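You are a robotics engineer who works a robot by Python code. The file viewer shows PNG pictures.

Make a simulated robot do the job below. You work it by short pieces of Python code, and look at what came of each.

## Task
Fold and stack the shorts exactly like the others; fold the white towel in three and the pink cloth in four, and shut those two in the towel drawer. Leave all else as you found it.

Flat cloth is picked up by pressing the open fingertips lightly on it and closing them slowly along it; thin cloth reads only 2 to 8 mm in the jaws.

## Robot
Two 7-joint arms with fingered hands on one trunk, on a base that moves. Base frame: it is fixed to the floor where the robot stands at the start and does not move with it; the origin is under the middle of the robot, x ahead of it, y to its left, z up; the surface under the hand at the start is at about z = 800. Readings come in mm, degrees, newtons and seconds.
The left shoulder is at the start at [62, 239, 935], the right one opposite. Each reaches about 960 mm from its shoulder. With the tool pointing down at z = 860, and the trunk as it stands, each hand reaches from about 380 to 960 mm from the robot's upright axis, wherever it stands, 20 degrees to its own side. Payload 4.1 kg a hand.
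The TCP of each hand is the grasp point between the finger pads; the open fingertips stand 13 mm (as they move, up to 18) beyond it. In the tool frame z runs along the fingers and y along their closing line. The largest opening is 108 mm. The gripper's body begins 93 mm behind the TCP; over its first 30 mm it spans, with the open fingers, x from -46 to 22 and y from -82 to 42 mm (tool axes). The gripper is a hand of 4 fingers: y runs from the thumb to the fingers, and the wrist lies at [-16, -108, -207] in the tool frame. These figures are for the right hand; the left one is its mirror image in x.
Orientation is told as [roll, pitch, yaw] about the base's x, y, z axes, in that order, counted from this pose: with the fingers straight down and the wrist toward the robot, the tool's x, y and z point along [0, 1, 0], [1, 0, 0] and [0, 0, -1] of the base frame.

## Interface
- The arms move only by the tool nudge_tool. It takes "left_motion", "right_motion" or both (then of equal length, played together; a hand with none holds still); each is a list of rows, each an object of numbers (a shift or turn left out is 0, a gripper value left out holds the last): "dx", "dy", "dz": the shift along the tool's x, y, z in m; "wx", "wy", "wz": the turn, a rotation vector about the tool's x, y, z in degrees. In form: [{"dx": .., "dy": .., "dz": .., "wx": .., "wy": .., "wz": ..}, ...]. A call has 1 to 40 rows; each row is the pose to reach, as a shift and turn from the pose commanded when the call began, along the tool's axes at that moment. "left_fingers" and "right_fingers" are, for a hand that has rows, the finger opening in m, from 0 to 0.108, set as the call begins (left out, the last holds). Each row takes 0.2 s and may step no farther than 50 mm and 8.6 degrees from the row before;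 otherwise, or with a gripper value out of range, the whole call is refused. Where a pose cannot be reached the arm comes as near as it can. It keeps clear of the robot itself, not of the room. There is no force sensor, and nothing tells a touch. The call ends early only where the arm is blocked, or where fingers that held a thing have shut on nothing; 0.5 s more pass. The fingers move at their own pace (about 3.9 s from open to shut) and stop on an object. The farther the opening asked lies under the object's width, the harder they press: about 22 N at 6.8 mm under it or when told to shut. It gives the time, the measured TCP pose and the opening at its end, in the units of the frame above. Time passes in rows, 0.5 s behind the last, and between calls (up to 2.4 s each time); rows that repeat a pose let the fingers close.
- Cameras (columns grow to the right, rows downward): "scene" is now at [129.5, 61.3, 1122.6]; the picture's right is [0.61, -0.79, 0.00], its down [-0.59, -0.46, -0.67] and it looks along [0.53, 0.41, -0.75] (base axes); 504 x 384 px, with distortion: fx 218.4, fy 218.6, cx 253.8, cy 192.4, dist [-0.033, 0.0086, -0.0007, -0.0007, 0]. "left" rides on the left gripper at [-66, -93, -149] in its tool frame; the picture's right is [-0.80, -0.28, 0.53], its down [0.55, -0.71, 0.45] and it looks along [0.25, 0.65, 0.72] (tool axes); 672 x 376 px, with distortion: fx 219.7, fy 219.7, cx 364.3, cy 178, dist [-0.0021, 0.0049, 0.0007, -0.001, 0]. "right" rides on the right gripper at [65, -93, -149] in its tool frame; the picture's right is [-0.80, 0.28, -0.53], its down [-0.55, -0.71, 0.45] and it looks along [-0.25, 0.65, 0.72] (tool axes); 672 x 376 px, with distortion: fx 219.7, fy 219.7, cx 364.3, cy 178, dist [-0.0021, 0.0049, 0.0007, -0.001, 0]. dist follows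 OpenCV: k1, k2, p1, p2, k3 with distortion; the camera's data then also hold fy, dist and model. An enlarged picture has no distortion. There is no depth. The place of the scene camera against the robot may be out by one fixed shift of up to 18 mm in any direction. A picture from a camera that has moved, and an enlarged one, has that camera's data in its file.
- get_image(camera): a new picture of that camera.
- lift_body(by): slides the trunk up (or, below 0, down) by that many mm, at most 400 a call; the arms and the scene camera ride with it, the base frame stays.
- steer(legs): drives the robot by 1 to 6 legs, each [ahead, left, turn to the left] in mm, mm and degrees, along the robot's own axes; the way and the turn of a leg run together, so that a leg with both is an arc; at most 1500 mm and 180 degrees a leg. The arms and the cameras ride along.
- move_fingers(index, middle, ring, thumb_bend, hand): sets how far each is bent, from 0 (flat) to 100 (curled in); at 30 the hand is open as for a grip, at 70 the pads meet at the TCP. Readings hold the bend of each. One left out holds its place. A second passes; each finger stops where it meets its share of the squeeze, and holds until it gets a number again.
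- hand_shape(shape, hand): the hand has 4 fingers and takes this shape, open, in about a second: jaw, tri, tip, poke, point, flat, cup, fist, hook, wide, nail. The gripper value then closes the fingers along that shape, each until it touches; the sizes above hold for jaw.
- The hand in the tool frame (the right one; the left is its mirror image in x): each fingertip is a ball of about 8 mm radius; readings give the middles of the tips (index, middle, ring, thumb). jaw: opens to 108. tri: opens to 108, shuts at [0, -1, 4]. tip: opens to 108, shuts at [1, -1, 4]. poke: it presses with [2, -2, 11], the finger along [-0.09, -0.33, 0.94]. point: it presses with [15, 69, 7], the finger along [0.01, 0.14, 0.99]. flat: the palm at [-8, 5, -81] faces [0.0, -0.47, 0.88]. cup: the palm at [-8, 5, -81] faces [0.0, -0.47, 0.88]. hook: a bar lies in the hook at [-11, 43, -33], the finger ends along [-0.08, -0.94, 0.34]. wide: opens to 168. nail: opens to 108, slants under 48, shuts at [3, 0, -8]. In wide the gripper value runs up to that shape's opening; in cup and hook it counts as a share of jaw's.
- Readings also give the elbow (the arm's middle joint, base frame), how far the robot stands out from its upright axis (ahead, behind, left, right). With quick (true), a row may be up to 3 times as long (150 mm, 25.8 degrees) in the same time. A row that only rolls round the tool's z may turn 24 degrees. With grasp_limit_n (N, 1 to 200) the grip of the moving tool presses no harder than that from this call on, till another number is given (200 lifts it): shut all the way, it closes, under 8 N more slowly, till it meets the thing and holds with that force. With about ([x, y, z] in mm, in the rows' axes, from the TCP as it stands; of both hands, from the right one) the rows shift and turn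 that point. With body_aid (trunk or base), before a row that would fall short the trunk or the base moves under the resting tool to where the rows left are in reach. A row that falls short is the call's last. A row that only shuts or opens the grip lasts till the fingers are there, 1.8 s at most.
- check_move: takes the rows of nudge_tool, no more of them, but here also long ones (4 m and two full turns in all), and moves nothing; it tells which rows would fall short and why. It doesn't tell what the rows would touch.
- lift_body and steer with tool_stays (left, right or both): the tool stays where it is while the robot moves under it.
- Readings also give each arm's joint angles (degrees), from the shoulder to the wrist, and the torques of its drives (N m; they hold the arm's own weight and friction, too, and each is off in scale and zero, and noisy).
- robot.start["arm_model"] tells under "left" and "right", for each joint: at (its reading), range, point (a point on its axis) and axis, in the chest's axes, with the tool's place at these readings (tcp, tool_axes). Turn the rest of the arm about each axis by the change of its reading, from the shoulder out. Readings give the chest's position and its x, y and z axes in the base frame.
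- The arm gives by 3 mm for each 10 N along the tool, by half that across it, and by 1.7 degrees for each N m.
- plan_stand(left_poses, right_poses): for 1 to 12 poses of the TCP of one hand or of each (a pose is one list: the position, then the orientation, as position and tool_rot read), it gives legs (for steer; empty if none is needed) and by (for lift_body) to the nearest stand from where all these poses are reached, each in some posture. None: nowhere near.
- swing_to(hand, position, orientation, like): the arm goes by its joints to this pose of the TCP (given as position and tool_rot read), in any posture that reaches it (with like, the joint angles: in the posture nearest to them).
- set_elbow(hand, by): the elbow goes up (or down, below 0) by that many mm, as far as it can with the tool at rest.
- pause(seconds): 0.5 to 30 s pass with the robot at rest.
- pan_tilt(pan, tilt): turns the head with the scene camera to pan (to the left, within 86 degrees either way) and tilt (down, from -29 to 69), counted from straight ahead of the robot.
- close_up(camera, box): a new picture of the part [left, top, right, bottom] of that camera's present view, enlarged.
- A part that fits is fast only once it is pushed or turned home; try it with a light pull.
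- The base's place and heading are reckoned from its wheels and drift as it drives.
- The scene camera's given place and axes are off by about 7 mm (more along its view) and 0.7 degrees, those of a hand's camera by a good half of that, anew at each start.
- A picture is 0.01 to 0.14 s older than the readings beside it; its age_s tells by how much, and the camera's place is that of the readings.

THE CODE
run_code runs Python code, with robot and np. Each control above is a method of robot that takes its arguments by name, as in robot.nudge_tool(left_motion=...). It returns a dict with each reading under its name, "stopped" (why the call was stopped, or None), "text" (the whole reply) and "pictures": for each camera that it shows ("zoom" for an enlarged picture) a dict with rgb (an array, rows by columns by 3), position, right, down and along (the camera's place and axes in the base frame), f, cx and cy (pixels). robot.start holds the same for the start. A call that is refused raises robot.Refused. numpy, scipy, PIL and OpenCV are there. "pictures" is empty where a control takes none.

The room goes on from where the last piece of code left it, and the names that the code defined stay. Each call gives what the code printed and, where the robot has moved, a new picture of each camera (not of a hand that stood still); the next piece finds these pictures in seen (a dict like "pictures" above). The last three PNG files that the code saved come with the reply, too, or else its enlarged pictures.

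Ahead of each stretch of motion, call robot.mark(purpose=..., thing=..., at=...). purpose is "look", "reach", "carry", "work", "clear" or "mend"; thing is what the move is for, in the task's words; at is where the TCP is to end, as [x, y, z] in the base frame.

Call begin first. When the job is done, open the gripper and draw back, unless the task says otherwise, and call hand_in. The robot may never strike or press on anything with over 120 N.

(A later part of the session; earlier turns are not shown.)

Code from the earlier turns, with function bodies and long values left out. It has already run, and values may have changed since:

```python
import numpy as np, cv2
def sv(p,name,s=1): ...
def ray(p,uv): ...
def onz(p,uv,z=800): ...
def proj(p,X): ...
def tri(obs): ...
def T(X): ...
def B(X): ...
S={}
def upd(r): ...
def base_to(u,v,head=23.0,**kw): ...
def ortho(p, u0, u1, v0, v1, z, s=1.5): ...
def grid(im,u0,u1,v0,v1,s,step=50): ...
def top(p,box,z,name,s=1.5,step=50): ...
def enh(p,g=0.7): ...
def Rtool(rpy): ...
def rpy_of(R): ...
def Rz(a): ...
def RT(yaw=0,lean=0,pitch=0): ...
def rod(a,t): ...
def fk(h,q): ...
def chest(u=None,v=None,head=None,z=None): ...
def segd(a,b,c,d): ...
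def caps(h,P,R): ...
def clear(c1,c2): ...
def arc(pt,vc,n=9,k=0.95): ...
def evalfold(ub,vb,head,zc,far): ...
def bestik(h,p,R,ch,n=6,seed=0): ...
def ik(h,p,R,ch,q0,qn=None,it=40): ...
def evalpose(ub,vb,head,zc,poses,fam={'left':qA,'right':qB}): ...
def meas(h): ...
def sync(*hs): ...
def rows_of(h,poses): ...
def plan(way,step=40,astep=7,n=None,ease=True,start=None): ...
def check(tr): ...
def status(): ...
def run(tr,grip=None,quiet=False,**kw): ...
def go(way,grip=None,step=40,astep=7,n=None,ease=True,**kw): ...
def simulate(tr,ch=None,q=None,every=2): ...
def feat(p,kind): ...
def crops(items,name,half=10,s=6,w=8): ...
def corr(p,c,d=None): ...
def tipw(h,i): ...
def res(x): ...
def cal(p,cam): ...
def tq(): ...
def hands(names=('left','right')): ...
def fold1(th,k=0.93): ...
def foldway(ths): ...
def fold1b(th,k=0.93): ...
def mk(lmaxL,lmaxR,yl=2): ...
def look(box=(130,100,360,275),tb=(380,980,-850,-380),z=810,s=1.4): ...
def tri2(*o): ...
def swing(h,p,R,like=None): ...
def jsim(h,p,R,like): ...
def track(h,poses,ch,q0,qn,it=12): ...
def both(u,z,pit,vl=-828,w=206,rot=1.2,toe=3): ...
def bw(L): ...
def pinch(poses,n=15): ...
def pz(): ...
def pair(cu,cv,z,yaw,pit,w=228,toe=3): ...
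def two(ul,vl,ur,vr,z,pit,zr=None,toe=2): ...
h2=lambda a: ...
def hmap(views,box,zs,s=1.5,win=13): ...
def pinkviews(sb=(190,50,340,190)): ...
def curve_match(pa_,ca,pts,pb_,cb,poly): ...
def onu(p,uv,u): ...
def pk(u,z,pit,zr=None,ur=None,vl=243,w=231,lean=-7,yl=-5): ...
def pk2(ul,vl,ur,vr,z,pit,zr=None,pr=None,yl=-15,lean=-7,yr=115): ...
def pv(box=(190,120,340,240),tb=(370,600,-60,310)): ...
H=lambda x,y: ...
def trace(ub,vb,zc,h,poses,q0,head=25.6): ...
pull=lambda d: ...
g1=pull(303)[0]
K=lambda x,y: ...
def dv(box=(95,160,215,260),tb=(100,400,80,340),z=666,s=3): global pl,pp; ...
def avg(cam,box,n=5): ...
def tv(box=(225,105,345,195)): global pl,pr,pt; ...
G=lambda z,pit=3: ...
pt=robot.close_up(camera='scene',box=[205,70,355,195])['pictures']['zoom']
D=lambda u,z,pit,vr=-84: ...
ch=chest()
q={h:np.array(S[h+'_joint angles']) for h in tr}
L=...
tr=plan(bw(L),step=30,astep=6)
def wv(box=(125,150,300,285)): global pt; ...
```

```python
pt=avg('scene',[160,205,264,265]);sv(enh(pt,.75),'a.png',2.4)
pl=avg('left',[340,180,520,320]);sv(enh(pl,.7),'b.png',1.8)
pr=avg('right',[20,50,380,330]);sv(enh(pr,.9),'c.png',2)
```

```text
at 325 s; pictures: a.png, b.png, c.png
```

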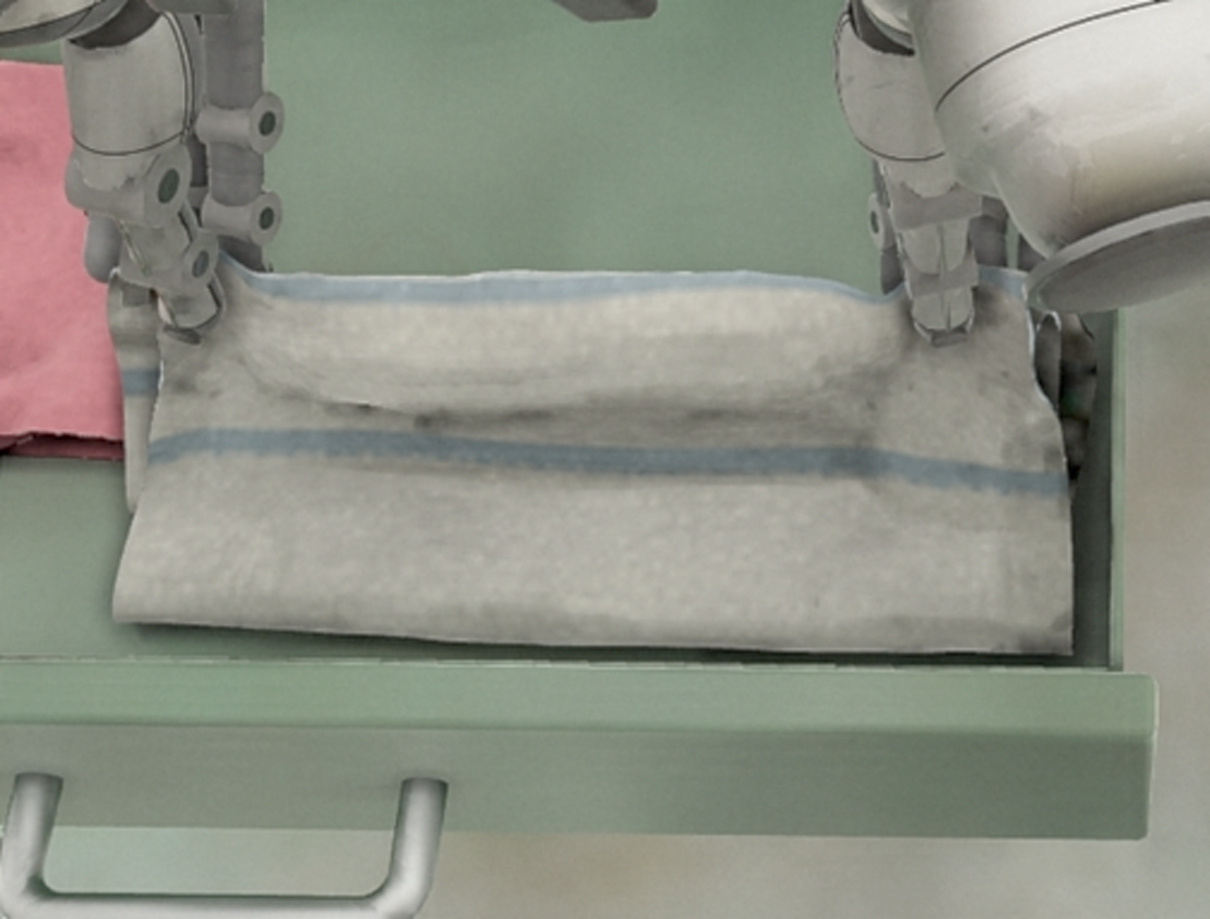

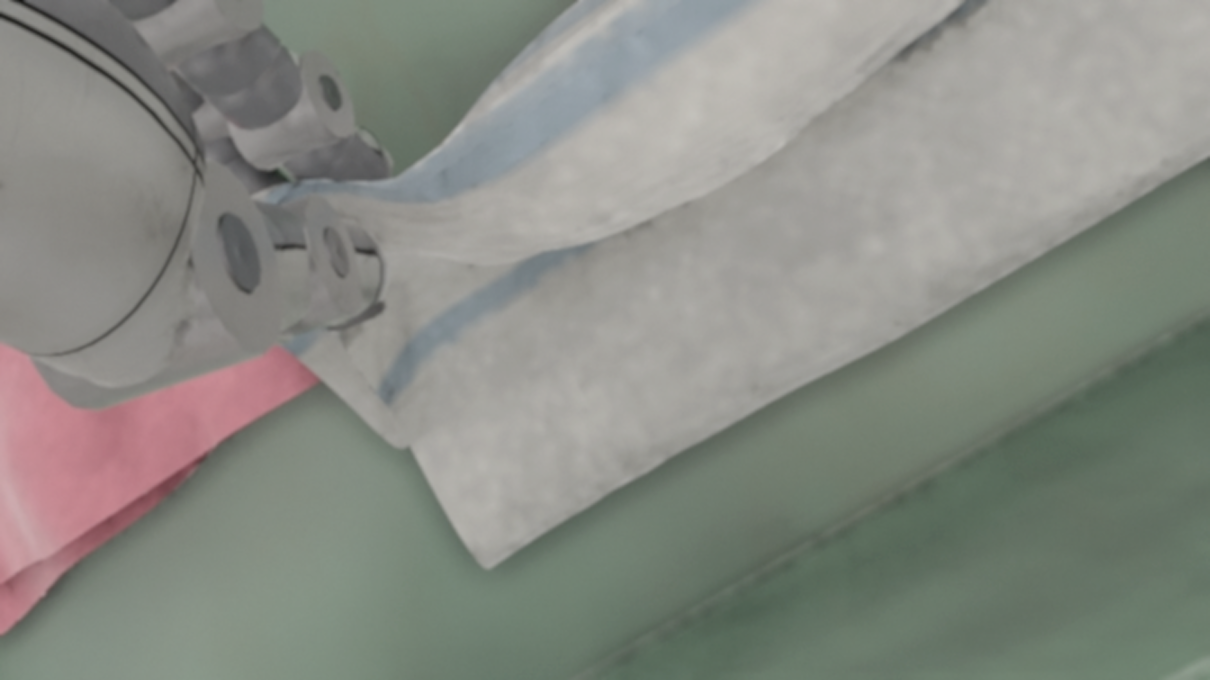

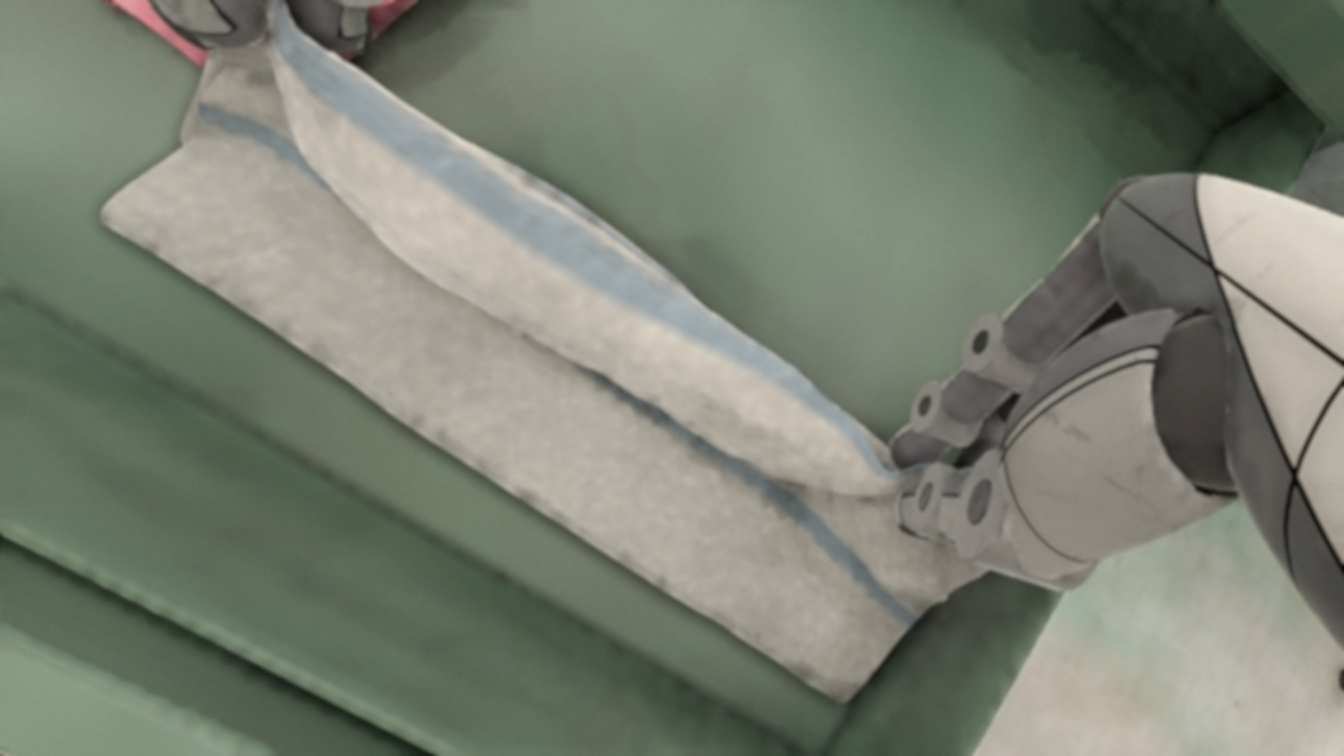

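```python
import os,glob
fs=sorted(glob.glob('*.png'));print(len(fs),fs[:60],os.getcwd())
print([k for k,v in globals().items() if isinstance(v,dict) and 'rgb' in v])
p0=robot.start['pictures']['scene'];sv(p0,'a.png',2)
```

```text
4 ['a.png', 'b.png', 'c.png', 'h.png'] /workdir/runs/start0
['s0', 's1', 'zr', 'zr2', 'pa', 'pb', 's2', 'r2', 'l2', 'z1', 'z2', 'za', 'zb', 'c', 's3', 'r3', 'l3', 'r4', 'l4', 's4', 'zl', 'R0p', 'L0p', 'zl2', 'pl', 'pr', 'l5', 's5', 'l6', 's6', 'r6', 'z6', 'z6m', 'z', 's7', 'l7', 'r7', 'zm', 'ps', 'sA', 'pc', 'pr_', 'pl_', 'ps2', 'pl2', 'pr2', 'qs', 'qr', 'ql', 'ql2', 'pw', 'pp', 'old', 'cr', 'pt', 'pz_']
at 325 s; pictures: a.png
```

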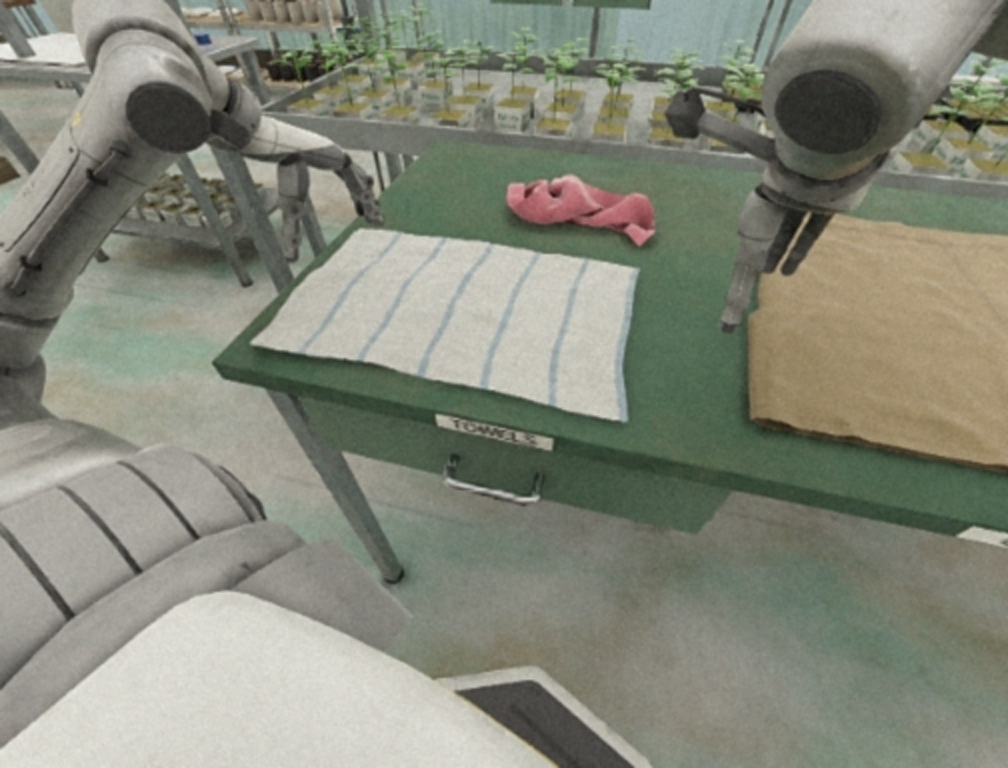

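```python
go(bw([D(255,716,-22),D(281,690,-18)]),step=18,astep=5)
wv()
```

```text
left T [281.5 118.9 688.9] err [ 0.5  0.9 -1.1] ang 0.3 grip 0.0 q [ 21.  51. -52. 116.  32. -73.  56.] elb [ -5. 377. 952.]
right T [281.  -83.4 689.4] err [-0.   0.6 -0.6] ang 0.2 grip 0.0 q [ 59.  23. -93. 104.  36. -75. 100.] elb [ 203. -438. 1008.]
at 327 s; pictures: scene, right, left, a.png, b.png, c.png
```

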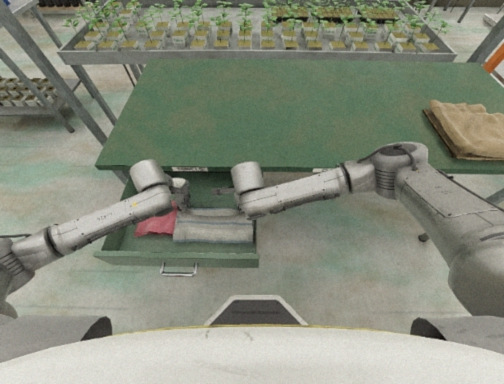

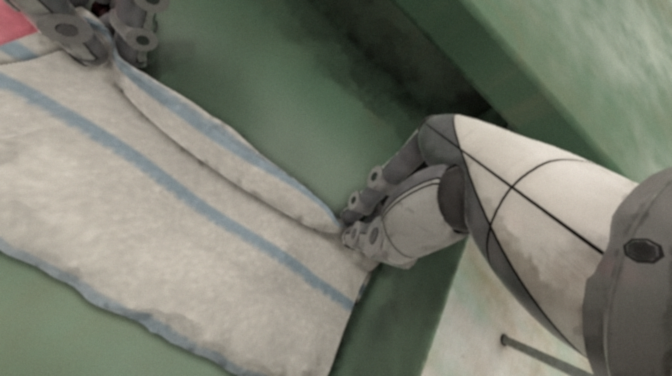

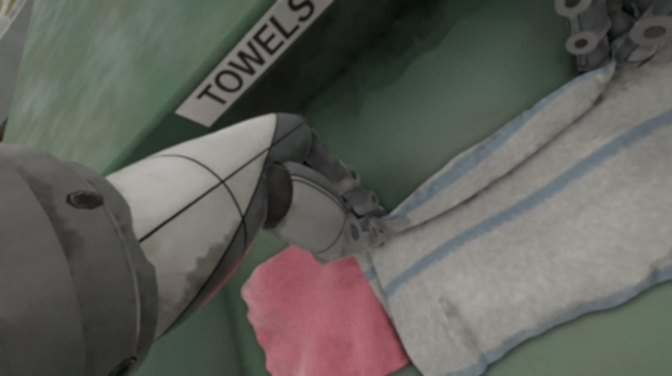

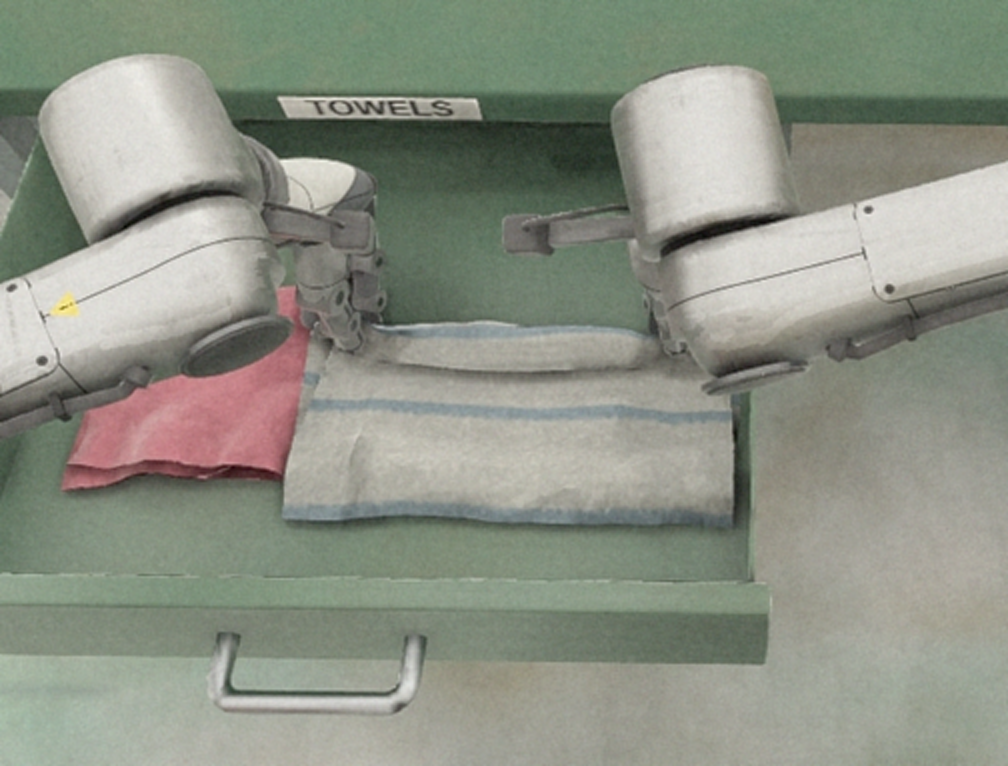

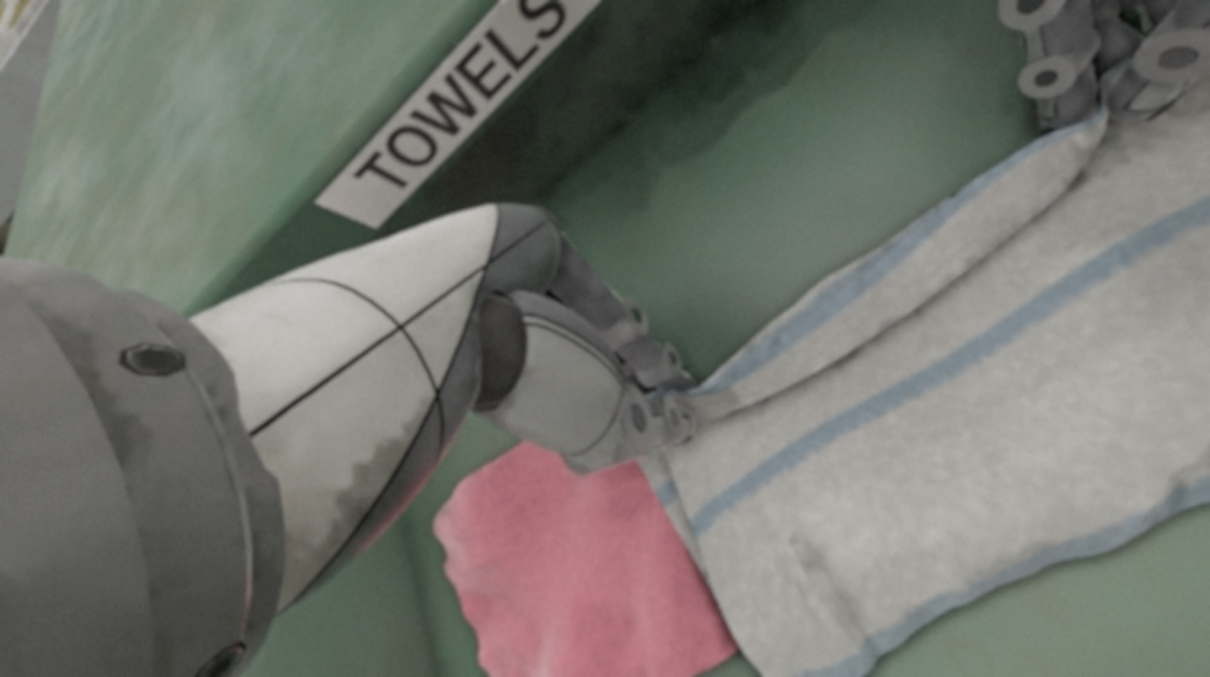

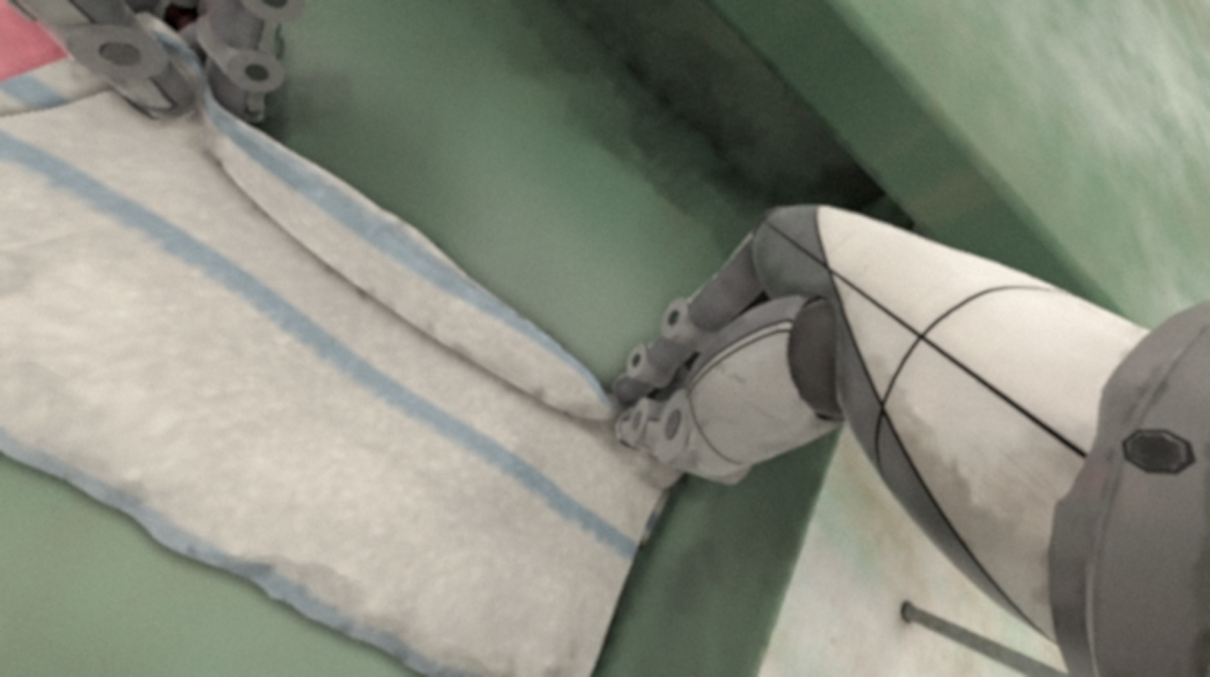

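```python
robot.mark(purpose='clear',thing='white towel',at=[float(a) for a in D(290,800,10)[0][0]])
R1=[D(283,689,-17),D(286,688,-15),D(289,688,-12),D(293,688,-9),D(297,689,-6),D(301,691,-2),D(307,696,3),D(313,705,8),D(316,722,12),D(310,750,12),D(298,782,10),D(290,800,10)]
tr=bw(R1);c_=robot.check_move(**{h+'_motion':rows_of(h,tr[h]) for h in tr});print(c_['text'][:150])
if 'every row' in c_['text']:
    run(tr,{'left':30,'right':30});wv()
```

```text
every row is in reach
left fingertips at the last pose, as now bent (base frame): [[217.0, 225.0, 795.0], [214.0, 244.0, 796.0], [202.0, 259.0, 800.0]
left T [290.  118.9 799.8] err [ 0.   0.9 -0.2] ang 0.2 grip 31.0 q [ 10.  55. -46. 133.   2. -69.  64.] elb [-71. 401. 953.]
right T [290.  -83.6 799.2] err [ 0.   0.4 -0.8] ang 0.1 grip 30.7 q [ 62.  24. -97. 119.  10. -96. 110.] elb [ 210. -442. 1022.]
at 330 s; pictures: scene, right, left, a.png, b.png, c.png
```

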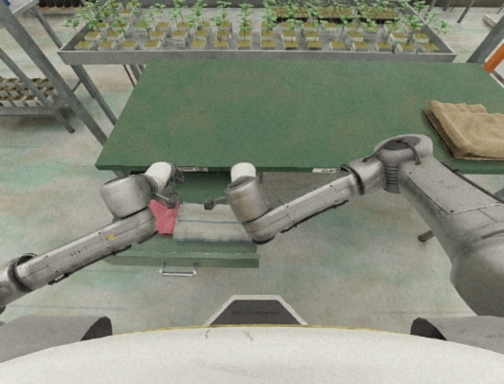

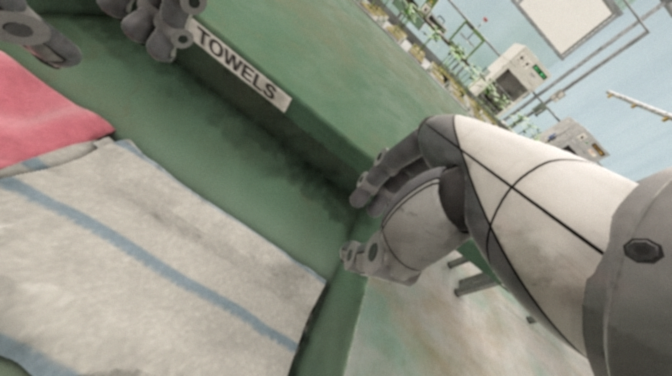

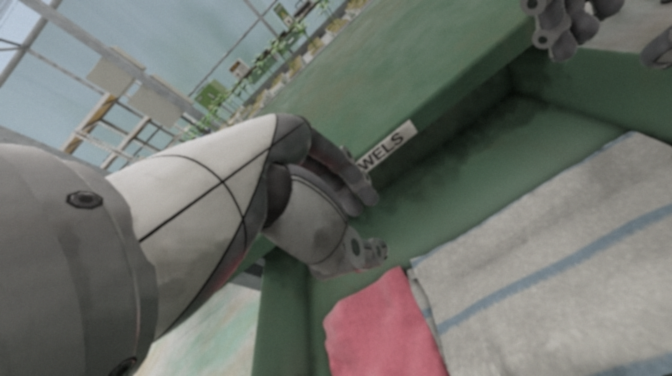

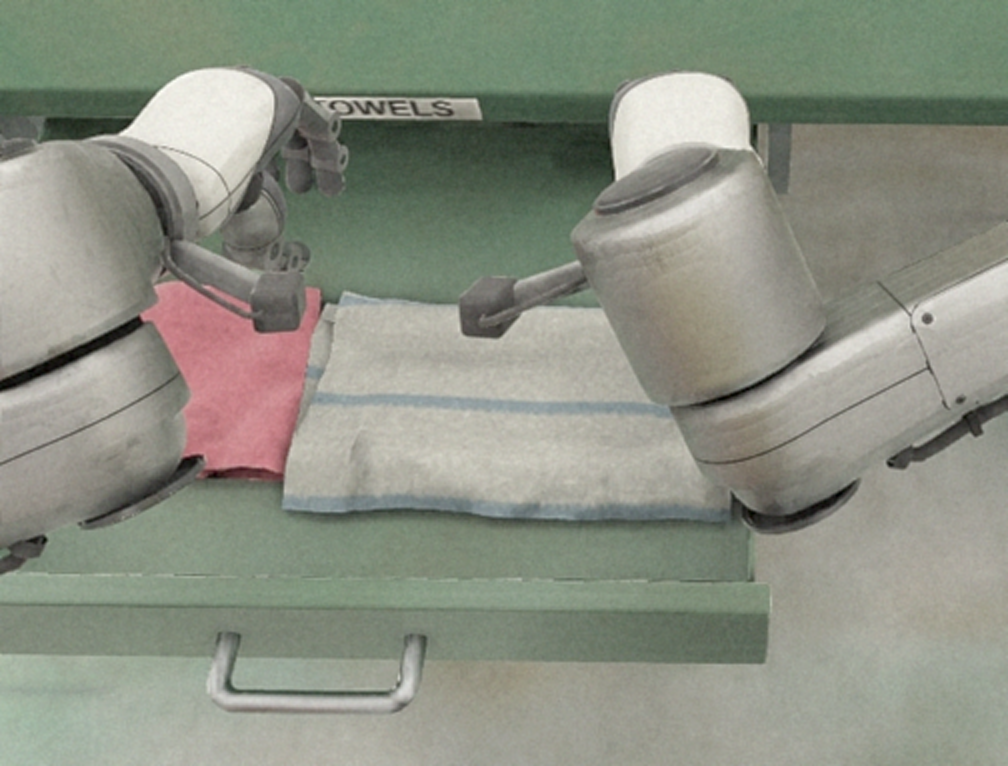

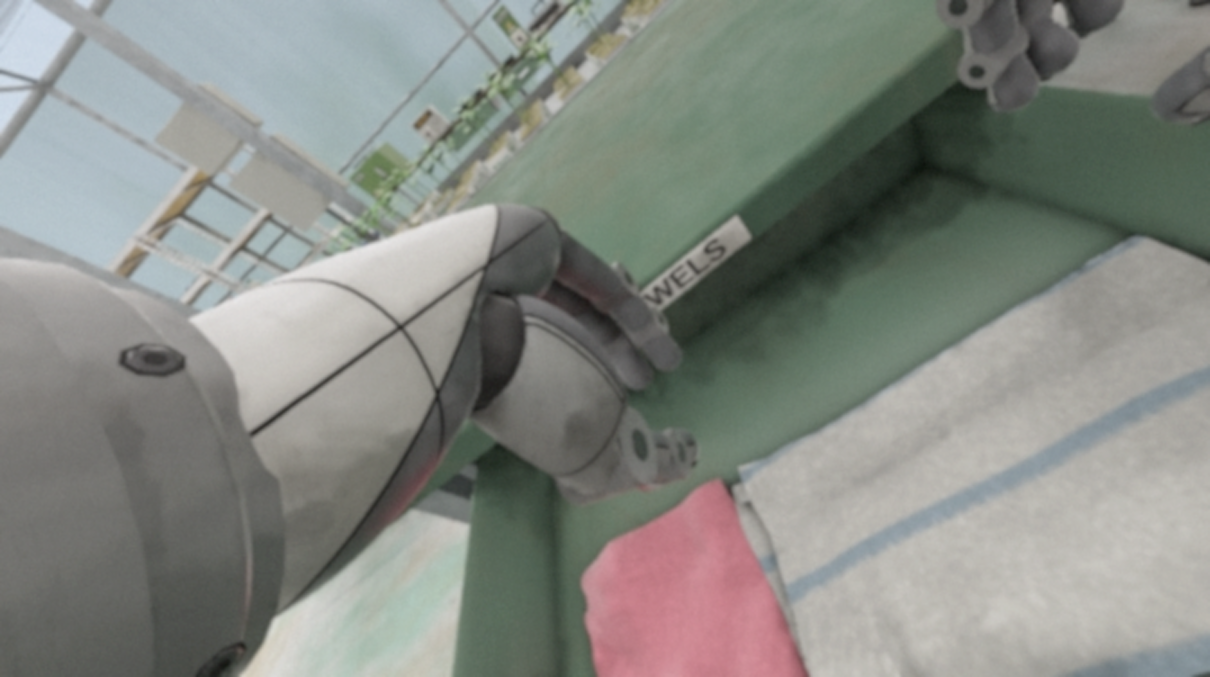

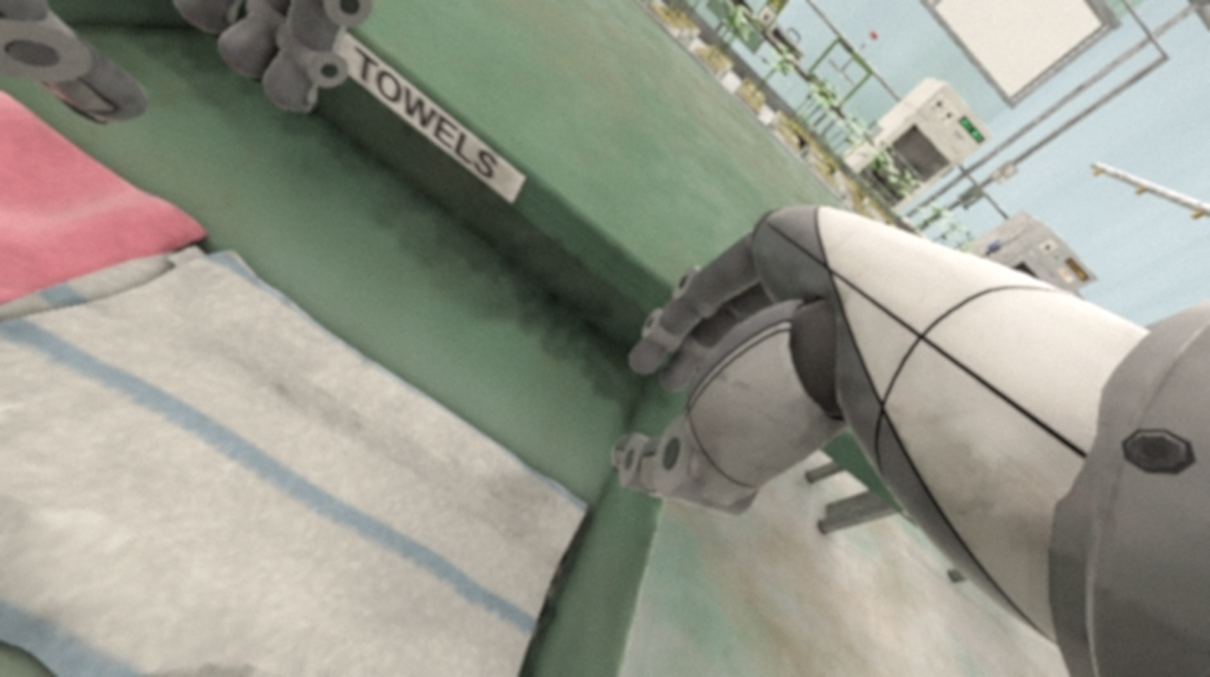

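```python
Wl=[(B([235,118,835]),RT(-3,0,24)),(B([130,112,828]),RT(0,0,42)),(B([34,101,797]),RT(0,0,49))]
Wr=[(B([275,-125,850]),RT(5,0,12)),(B([250,-240,880]),RT(8,0,14)),(B([235,-340,885]),RT(10,0,15))]
tr=plan({'left':Wl,'right':Wr},step=42,astep=8);c_=robot.check_move(**{h+'_motion':rows_of(h,tr[h]) for h in tr});print(c_['text'][:200])
if 'every row' in c_['text']:
    robot.mark(purpose='reach',thing='towel drawer handle',at=[float(a) for a in g1])
    run(tr,{'left':26,'right':60})
    pt=avg('scene',[125,180,270,262]);sv(enh(pt,.8),'a.png',2.4)
    top(cal(pt,'scene'),(100,380,-150,340),668,'b.png',2.6)
    sv(enh(robot.get_image(camera='left')['pictures']['left'],.8),'c.png',1.8)
```

```text
right hand would fall short: row 7, 8, 9 (row 7: joint 4 at its end (1 is at the shoulder); short by 18.0 mm and 0.0 degrees; the last pose is in reach with the trunk moved by 50.0 mm; with body_aid t
at 330 s; pictures: scene
```

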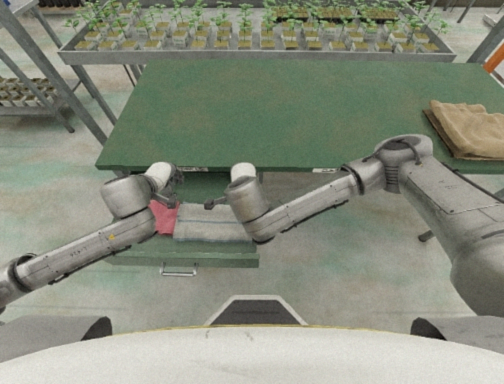

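```python
Wr=[(B([278,-120,835]),RT(5,0,13)),(B([255,-240,840]),RT(6,0,18)),(B([230,-340,800]),RT(6,0,22))]
tr=plan({'left':Wl,'right':Wr},step=42,astep=8);c_=robot.check_move(**{h+'_motion':rows_of(h,tr[h]) for h in tr});print(c_['text'][:200])
if 'every row' in c_['text']:
    robot.mark(purpose='reach',thing='towel drawer handle',at=[float(a) for a in g1])
    run(tr,{'left':26,'right':60})
    pt=avg('scene',[125,180,270,262]);sv(enh(pt,.8),'a.png',2.4)
    top(cal(pt,'scene'),(100,380,-150,340),668,'b.png',2.6)
    sv(enh(robot.get_image(camera='left')['pictures']['left'],.8),'c.png',1.8)
```

```text
every row is in reach
left fingertips at the last pose, as now bent (base frame): [[7.0, 106.0, 810.0], [-1.0, 123.0, 810.0], [-11.0, 138.0, 813.0], [-25.0, 102.0, 777.0]]
right fingertips at the last
left T [ 34.  101.  796.5] err [-0.   0.  -0.5] ang 0.3 grip 26.1 q [ -44.   49.  -41.  124. -109.  -51.  126.] elb [-382.  350.  995.]
right T [ 229.9 -340.   799.9] err [-0.1  0.  -0.1] ang 0.4 grip 58.9 q [  49.   65. -113.  136.  -32.  -81.  117.] elb [  75. -682. 1083.]
at 333 s; pictures: scene, right, left, a.png, b.png, c.png
```

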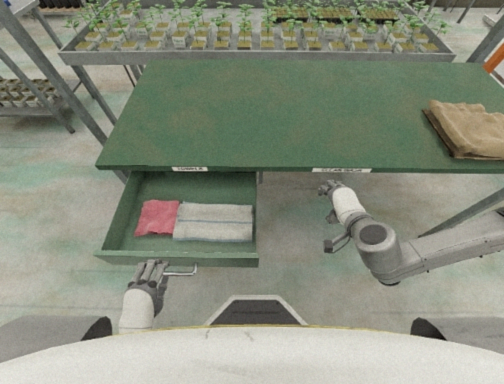

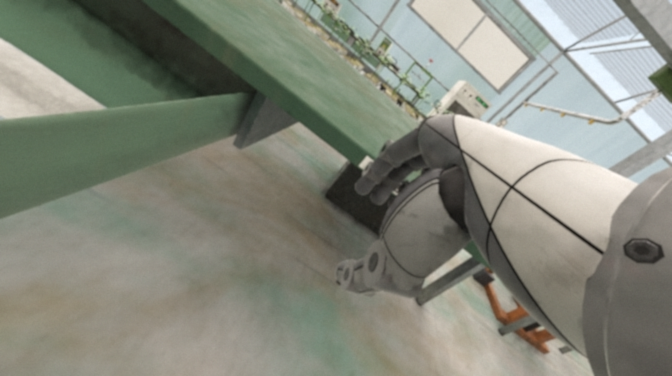

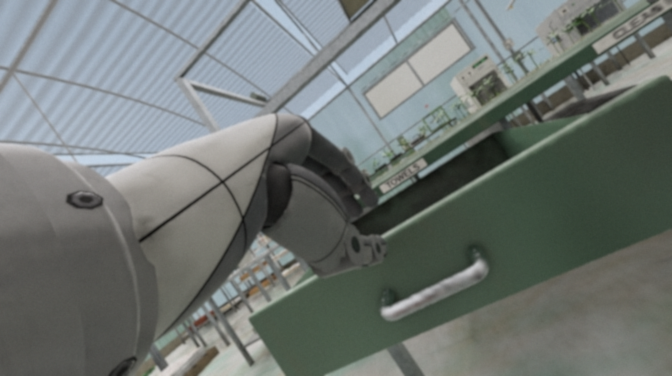

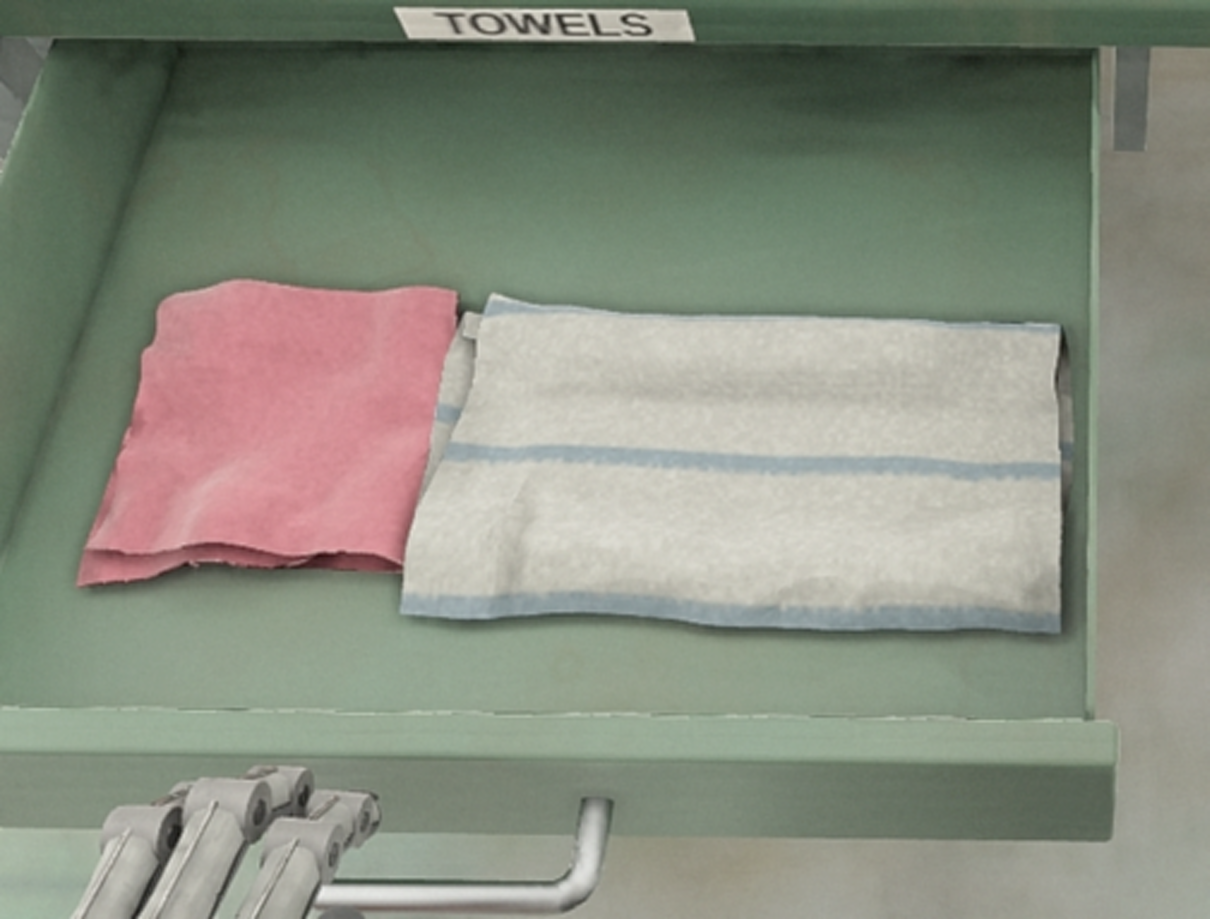

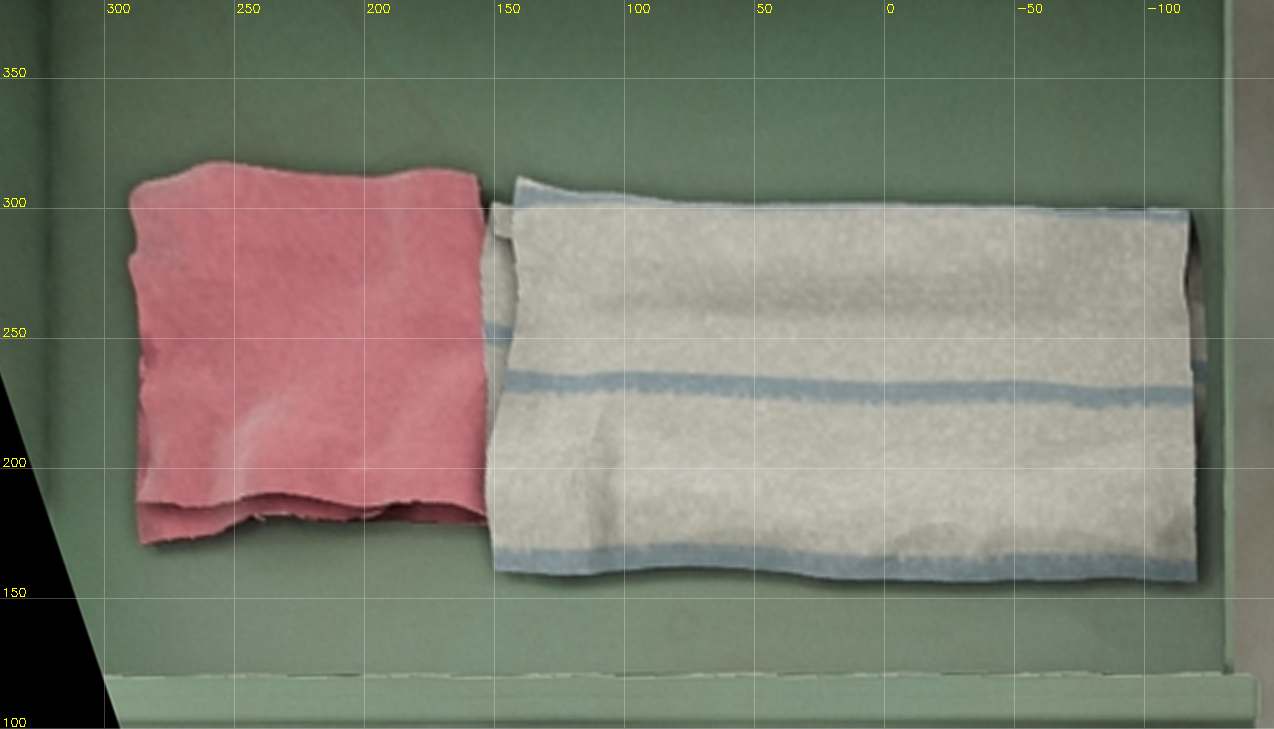

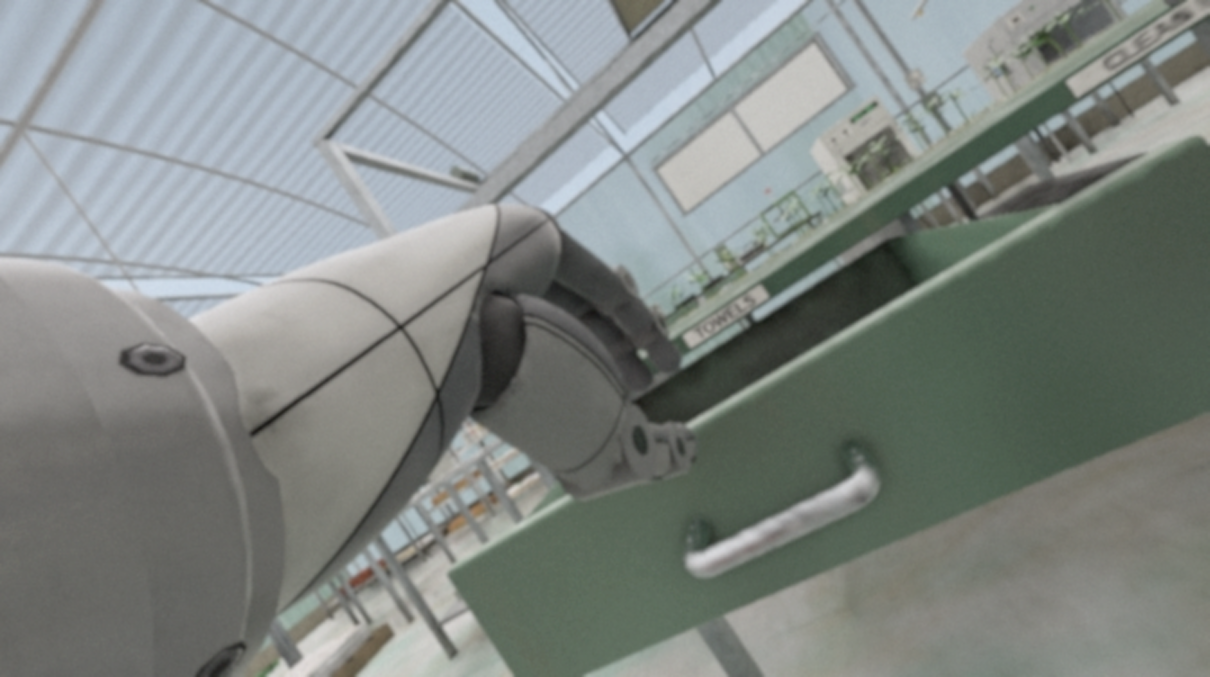

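```python
Wl=[(B([92,190,815]),RT(0,0,38)),(B([157,285,780]),RT(0,0,25))]
tr=plan({'left':Wl},step=42,astep=8);c_=robot.check_move(left_motion=rows_of('left',tr['left']));print(c_['text'][:200])
if 'every row' in c_['text']:
    robot.mark(purpose='look',thing='pink cloth',at=[float(a) for a in Wl[-1][0]])
    run(tr)
    sv(enh(avg('left',[330,215,560,376]),.7),'a.png',2)
```

```text
every row is in reach
left fingertips at the last pose, as now bent (base frame): [[40.0, 326.0, 784.0], [32.0, 343.0, 784.0], [24.0, 359.0, 787.0], [2.0, 319.0, 768.0]]
left T [157.1 285.5 779.4] err [ 0.1  0.5 -0.6] ang 0.4 grip 26.1 q [-36.  74. -23. 122. -58. -31. 120.] elb [-268.  459. 1095.]
right T [ 230.2 -338.7  800.4] err [0.2 1.3 0.4] ang 0.4 grip 58.9 q [  49.   65. -113.  136.  -32.  -81.  117.] elb [  75. -681. 1083.]
at 335 s; pictures: scene, left, a.png
```

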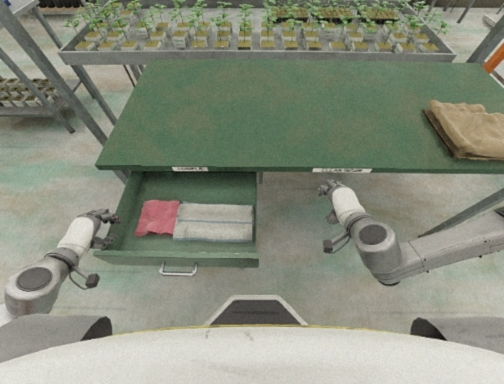

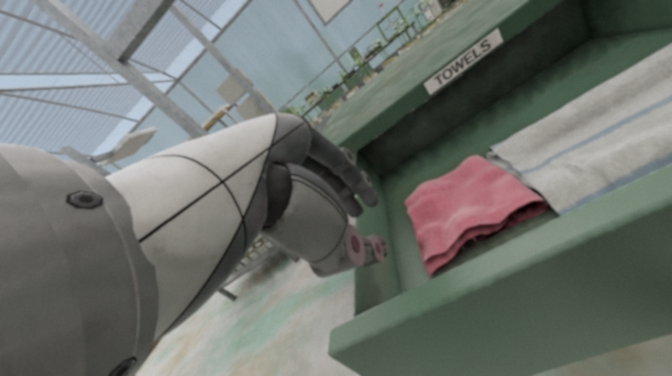

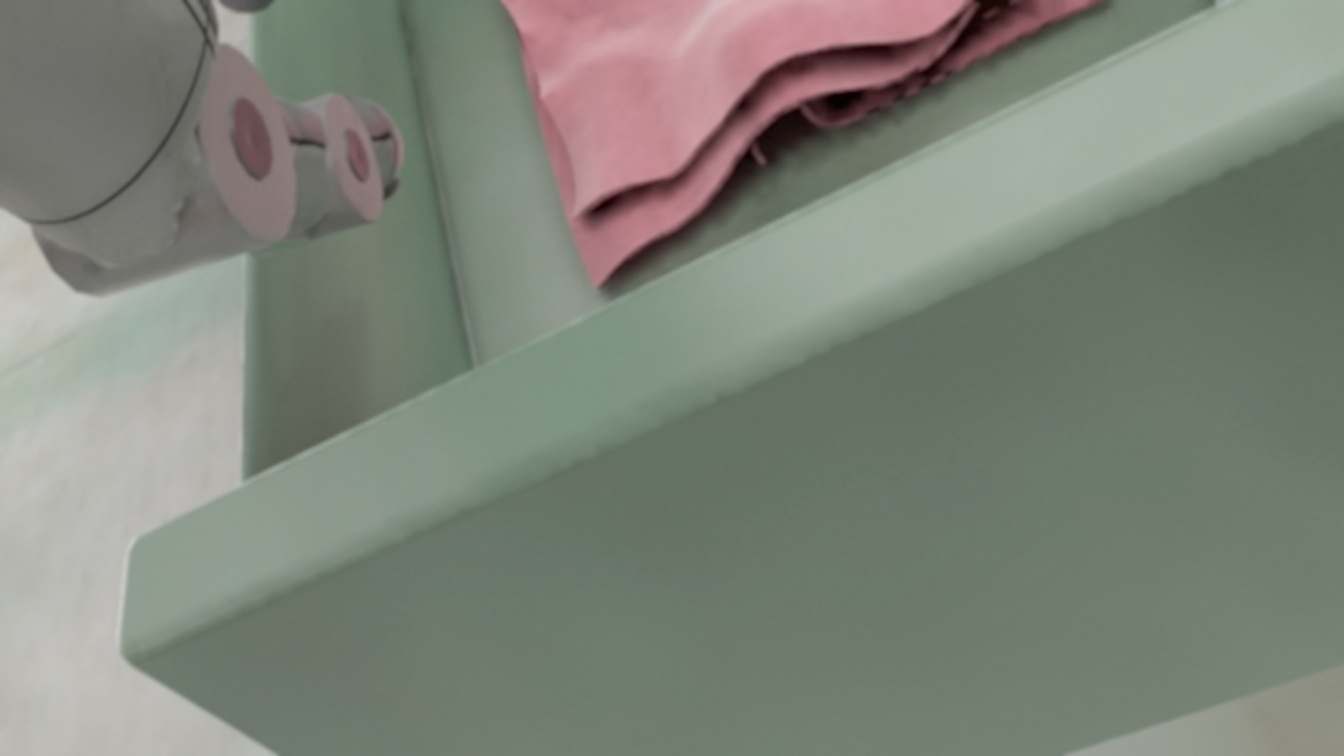

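```python
pl=avg('left',[420,195,540,280],8);sv(enh(pl,.55),'a.png',2)
pl2=avg('left',[395,145,570,285],6);sv(enh(pl2,.75),'b.png',2)
```

```text
at 335 s; pictures: a.png, b.png
```

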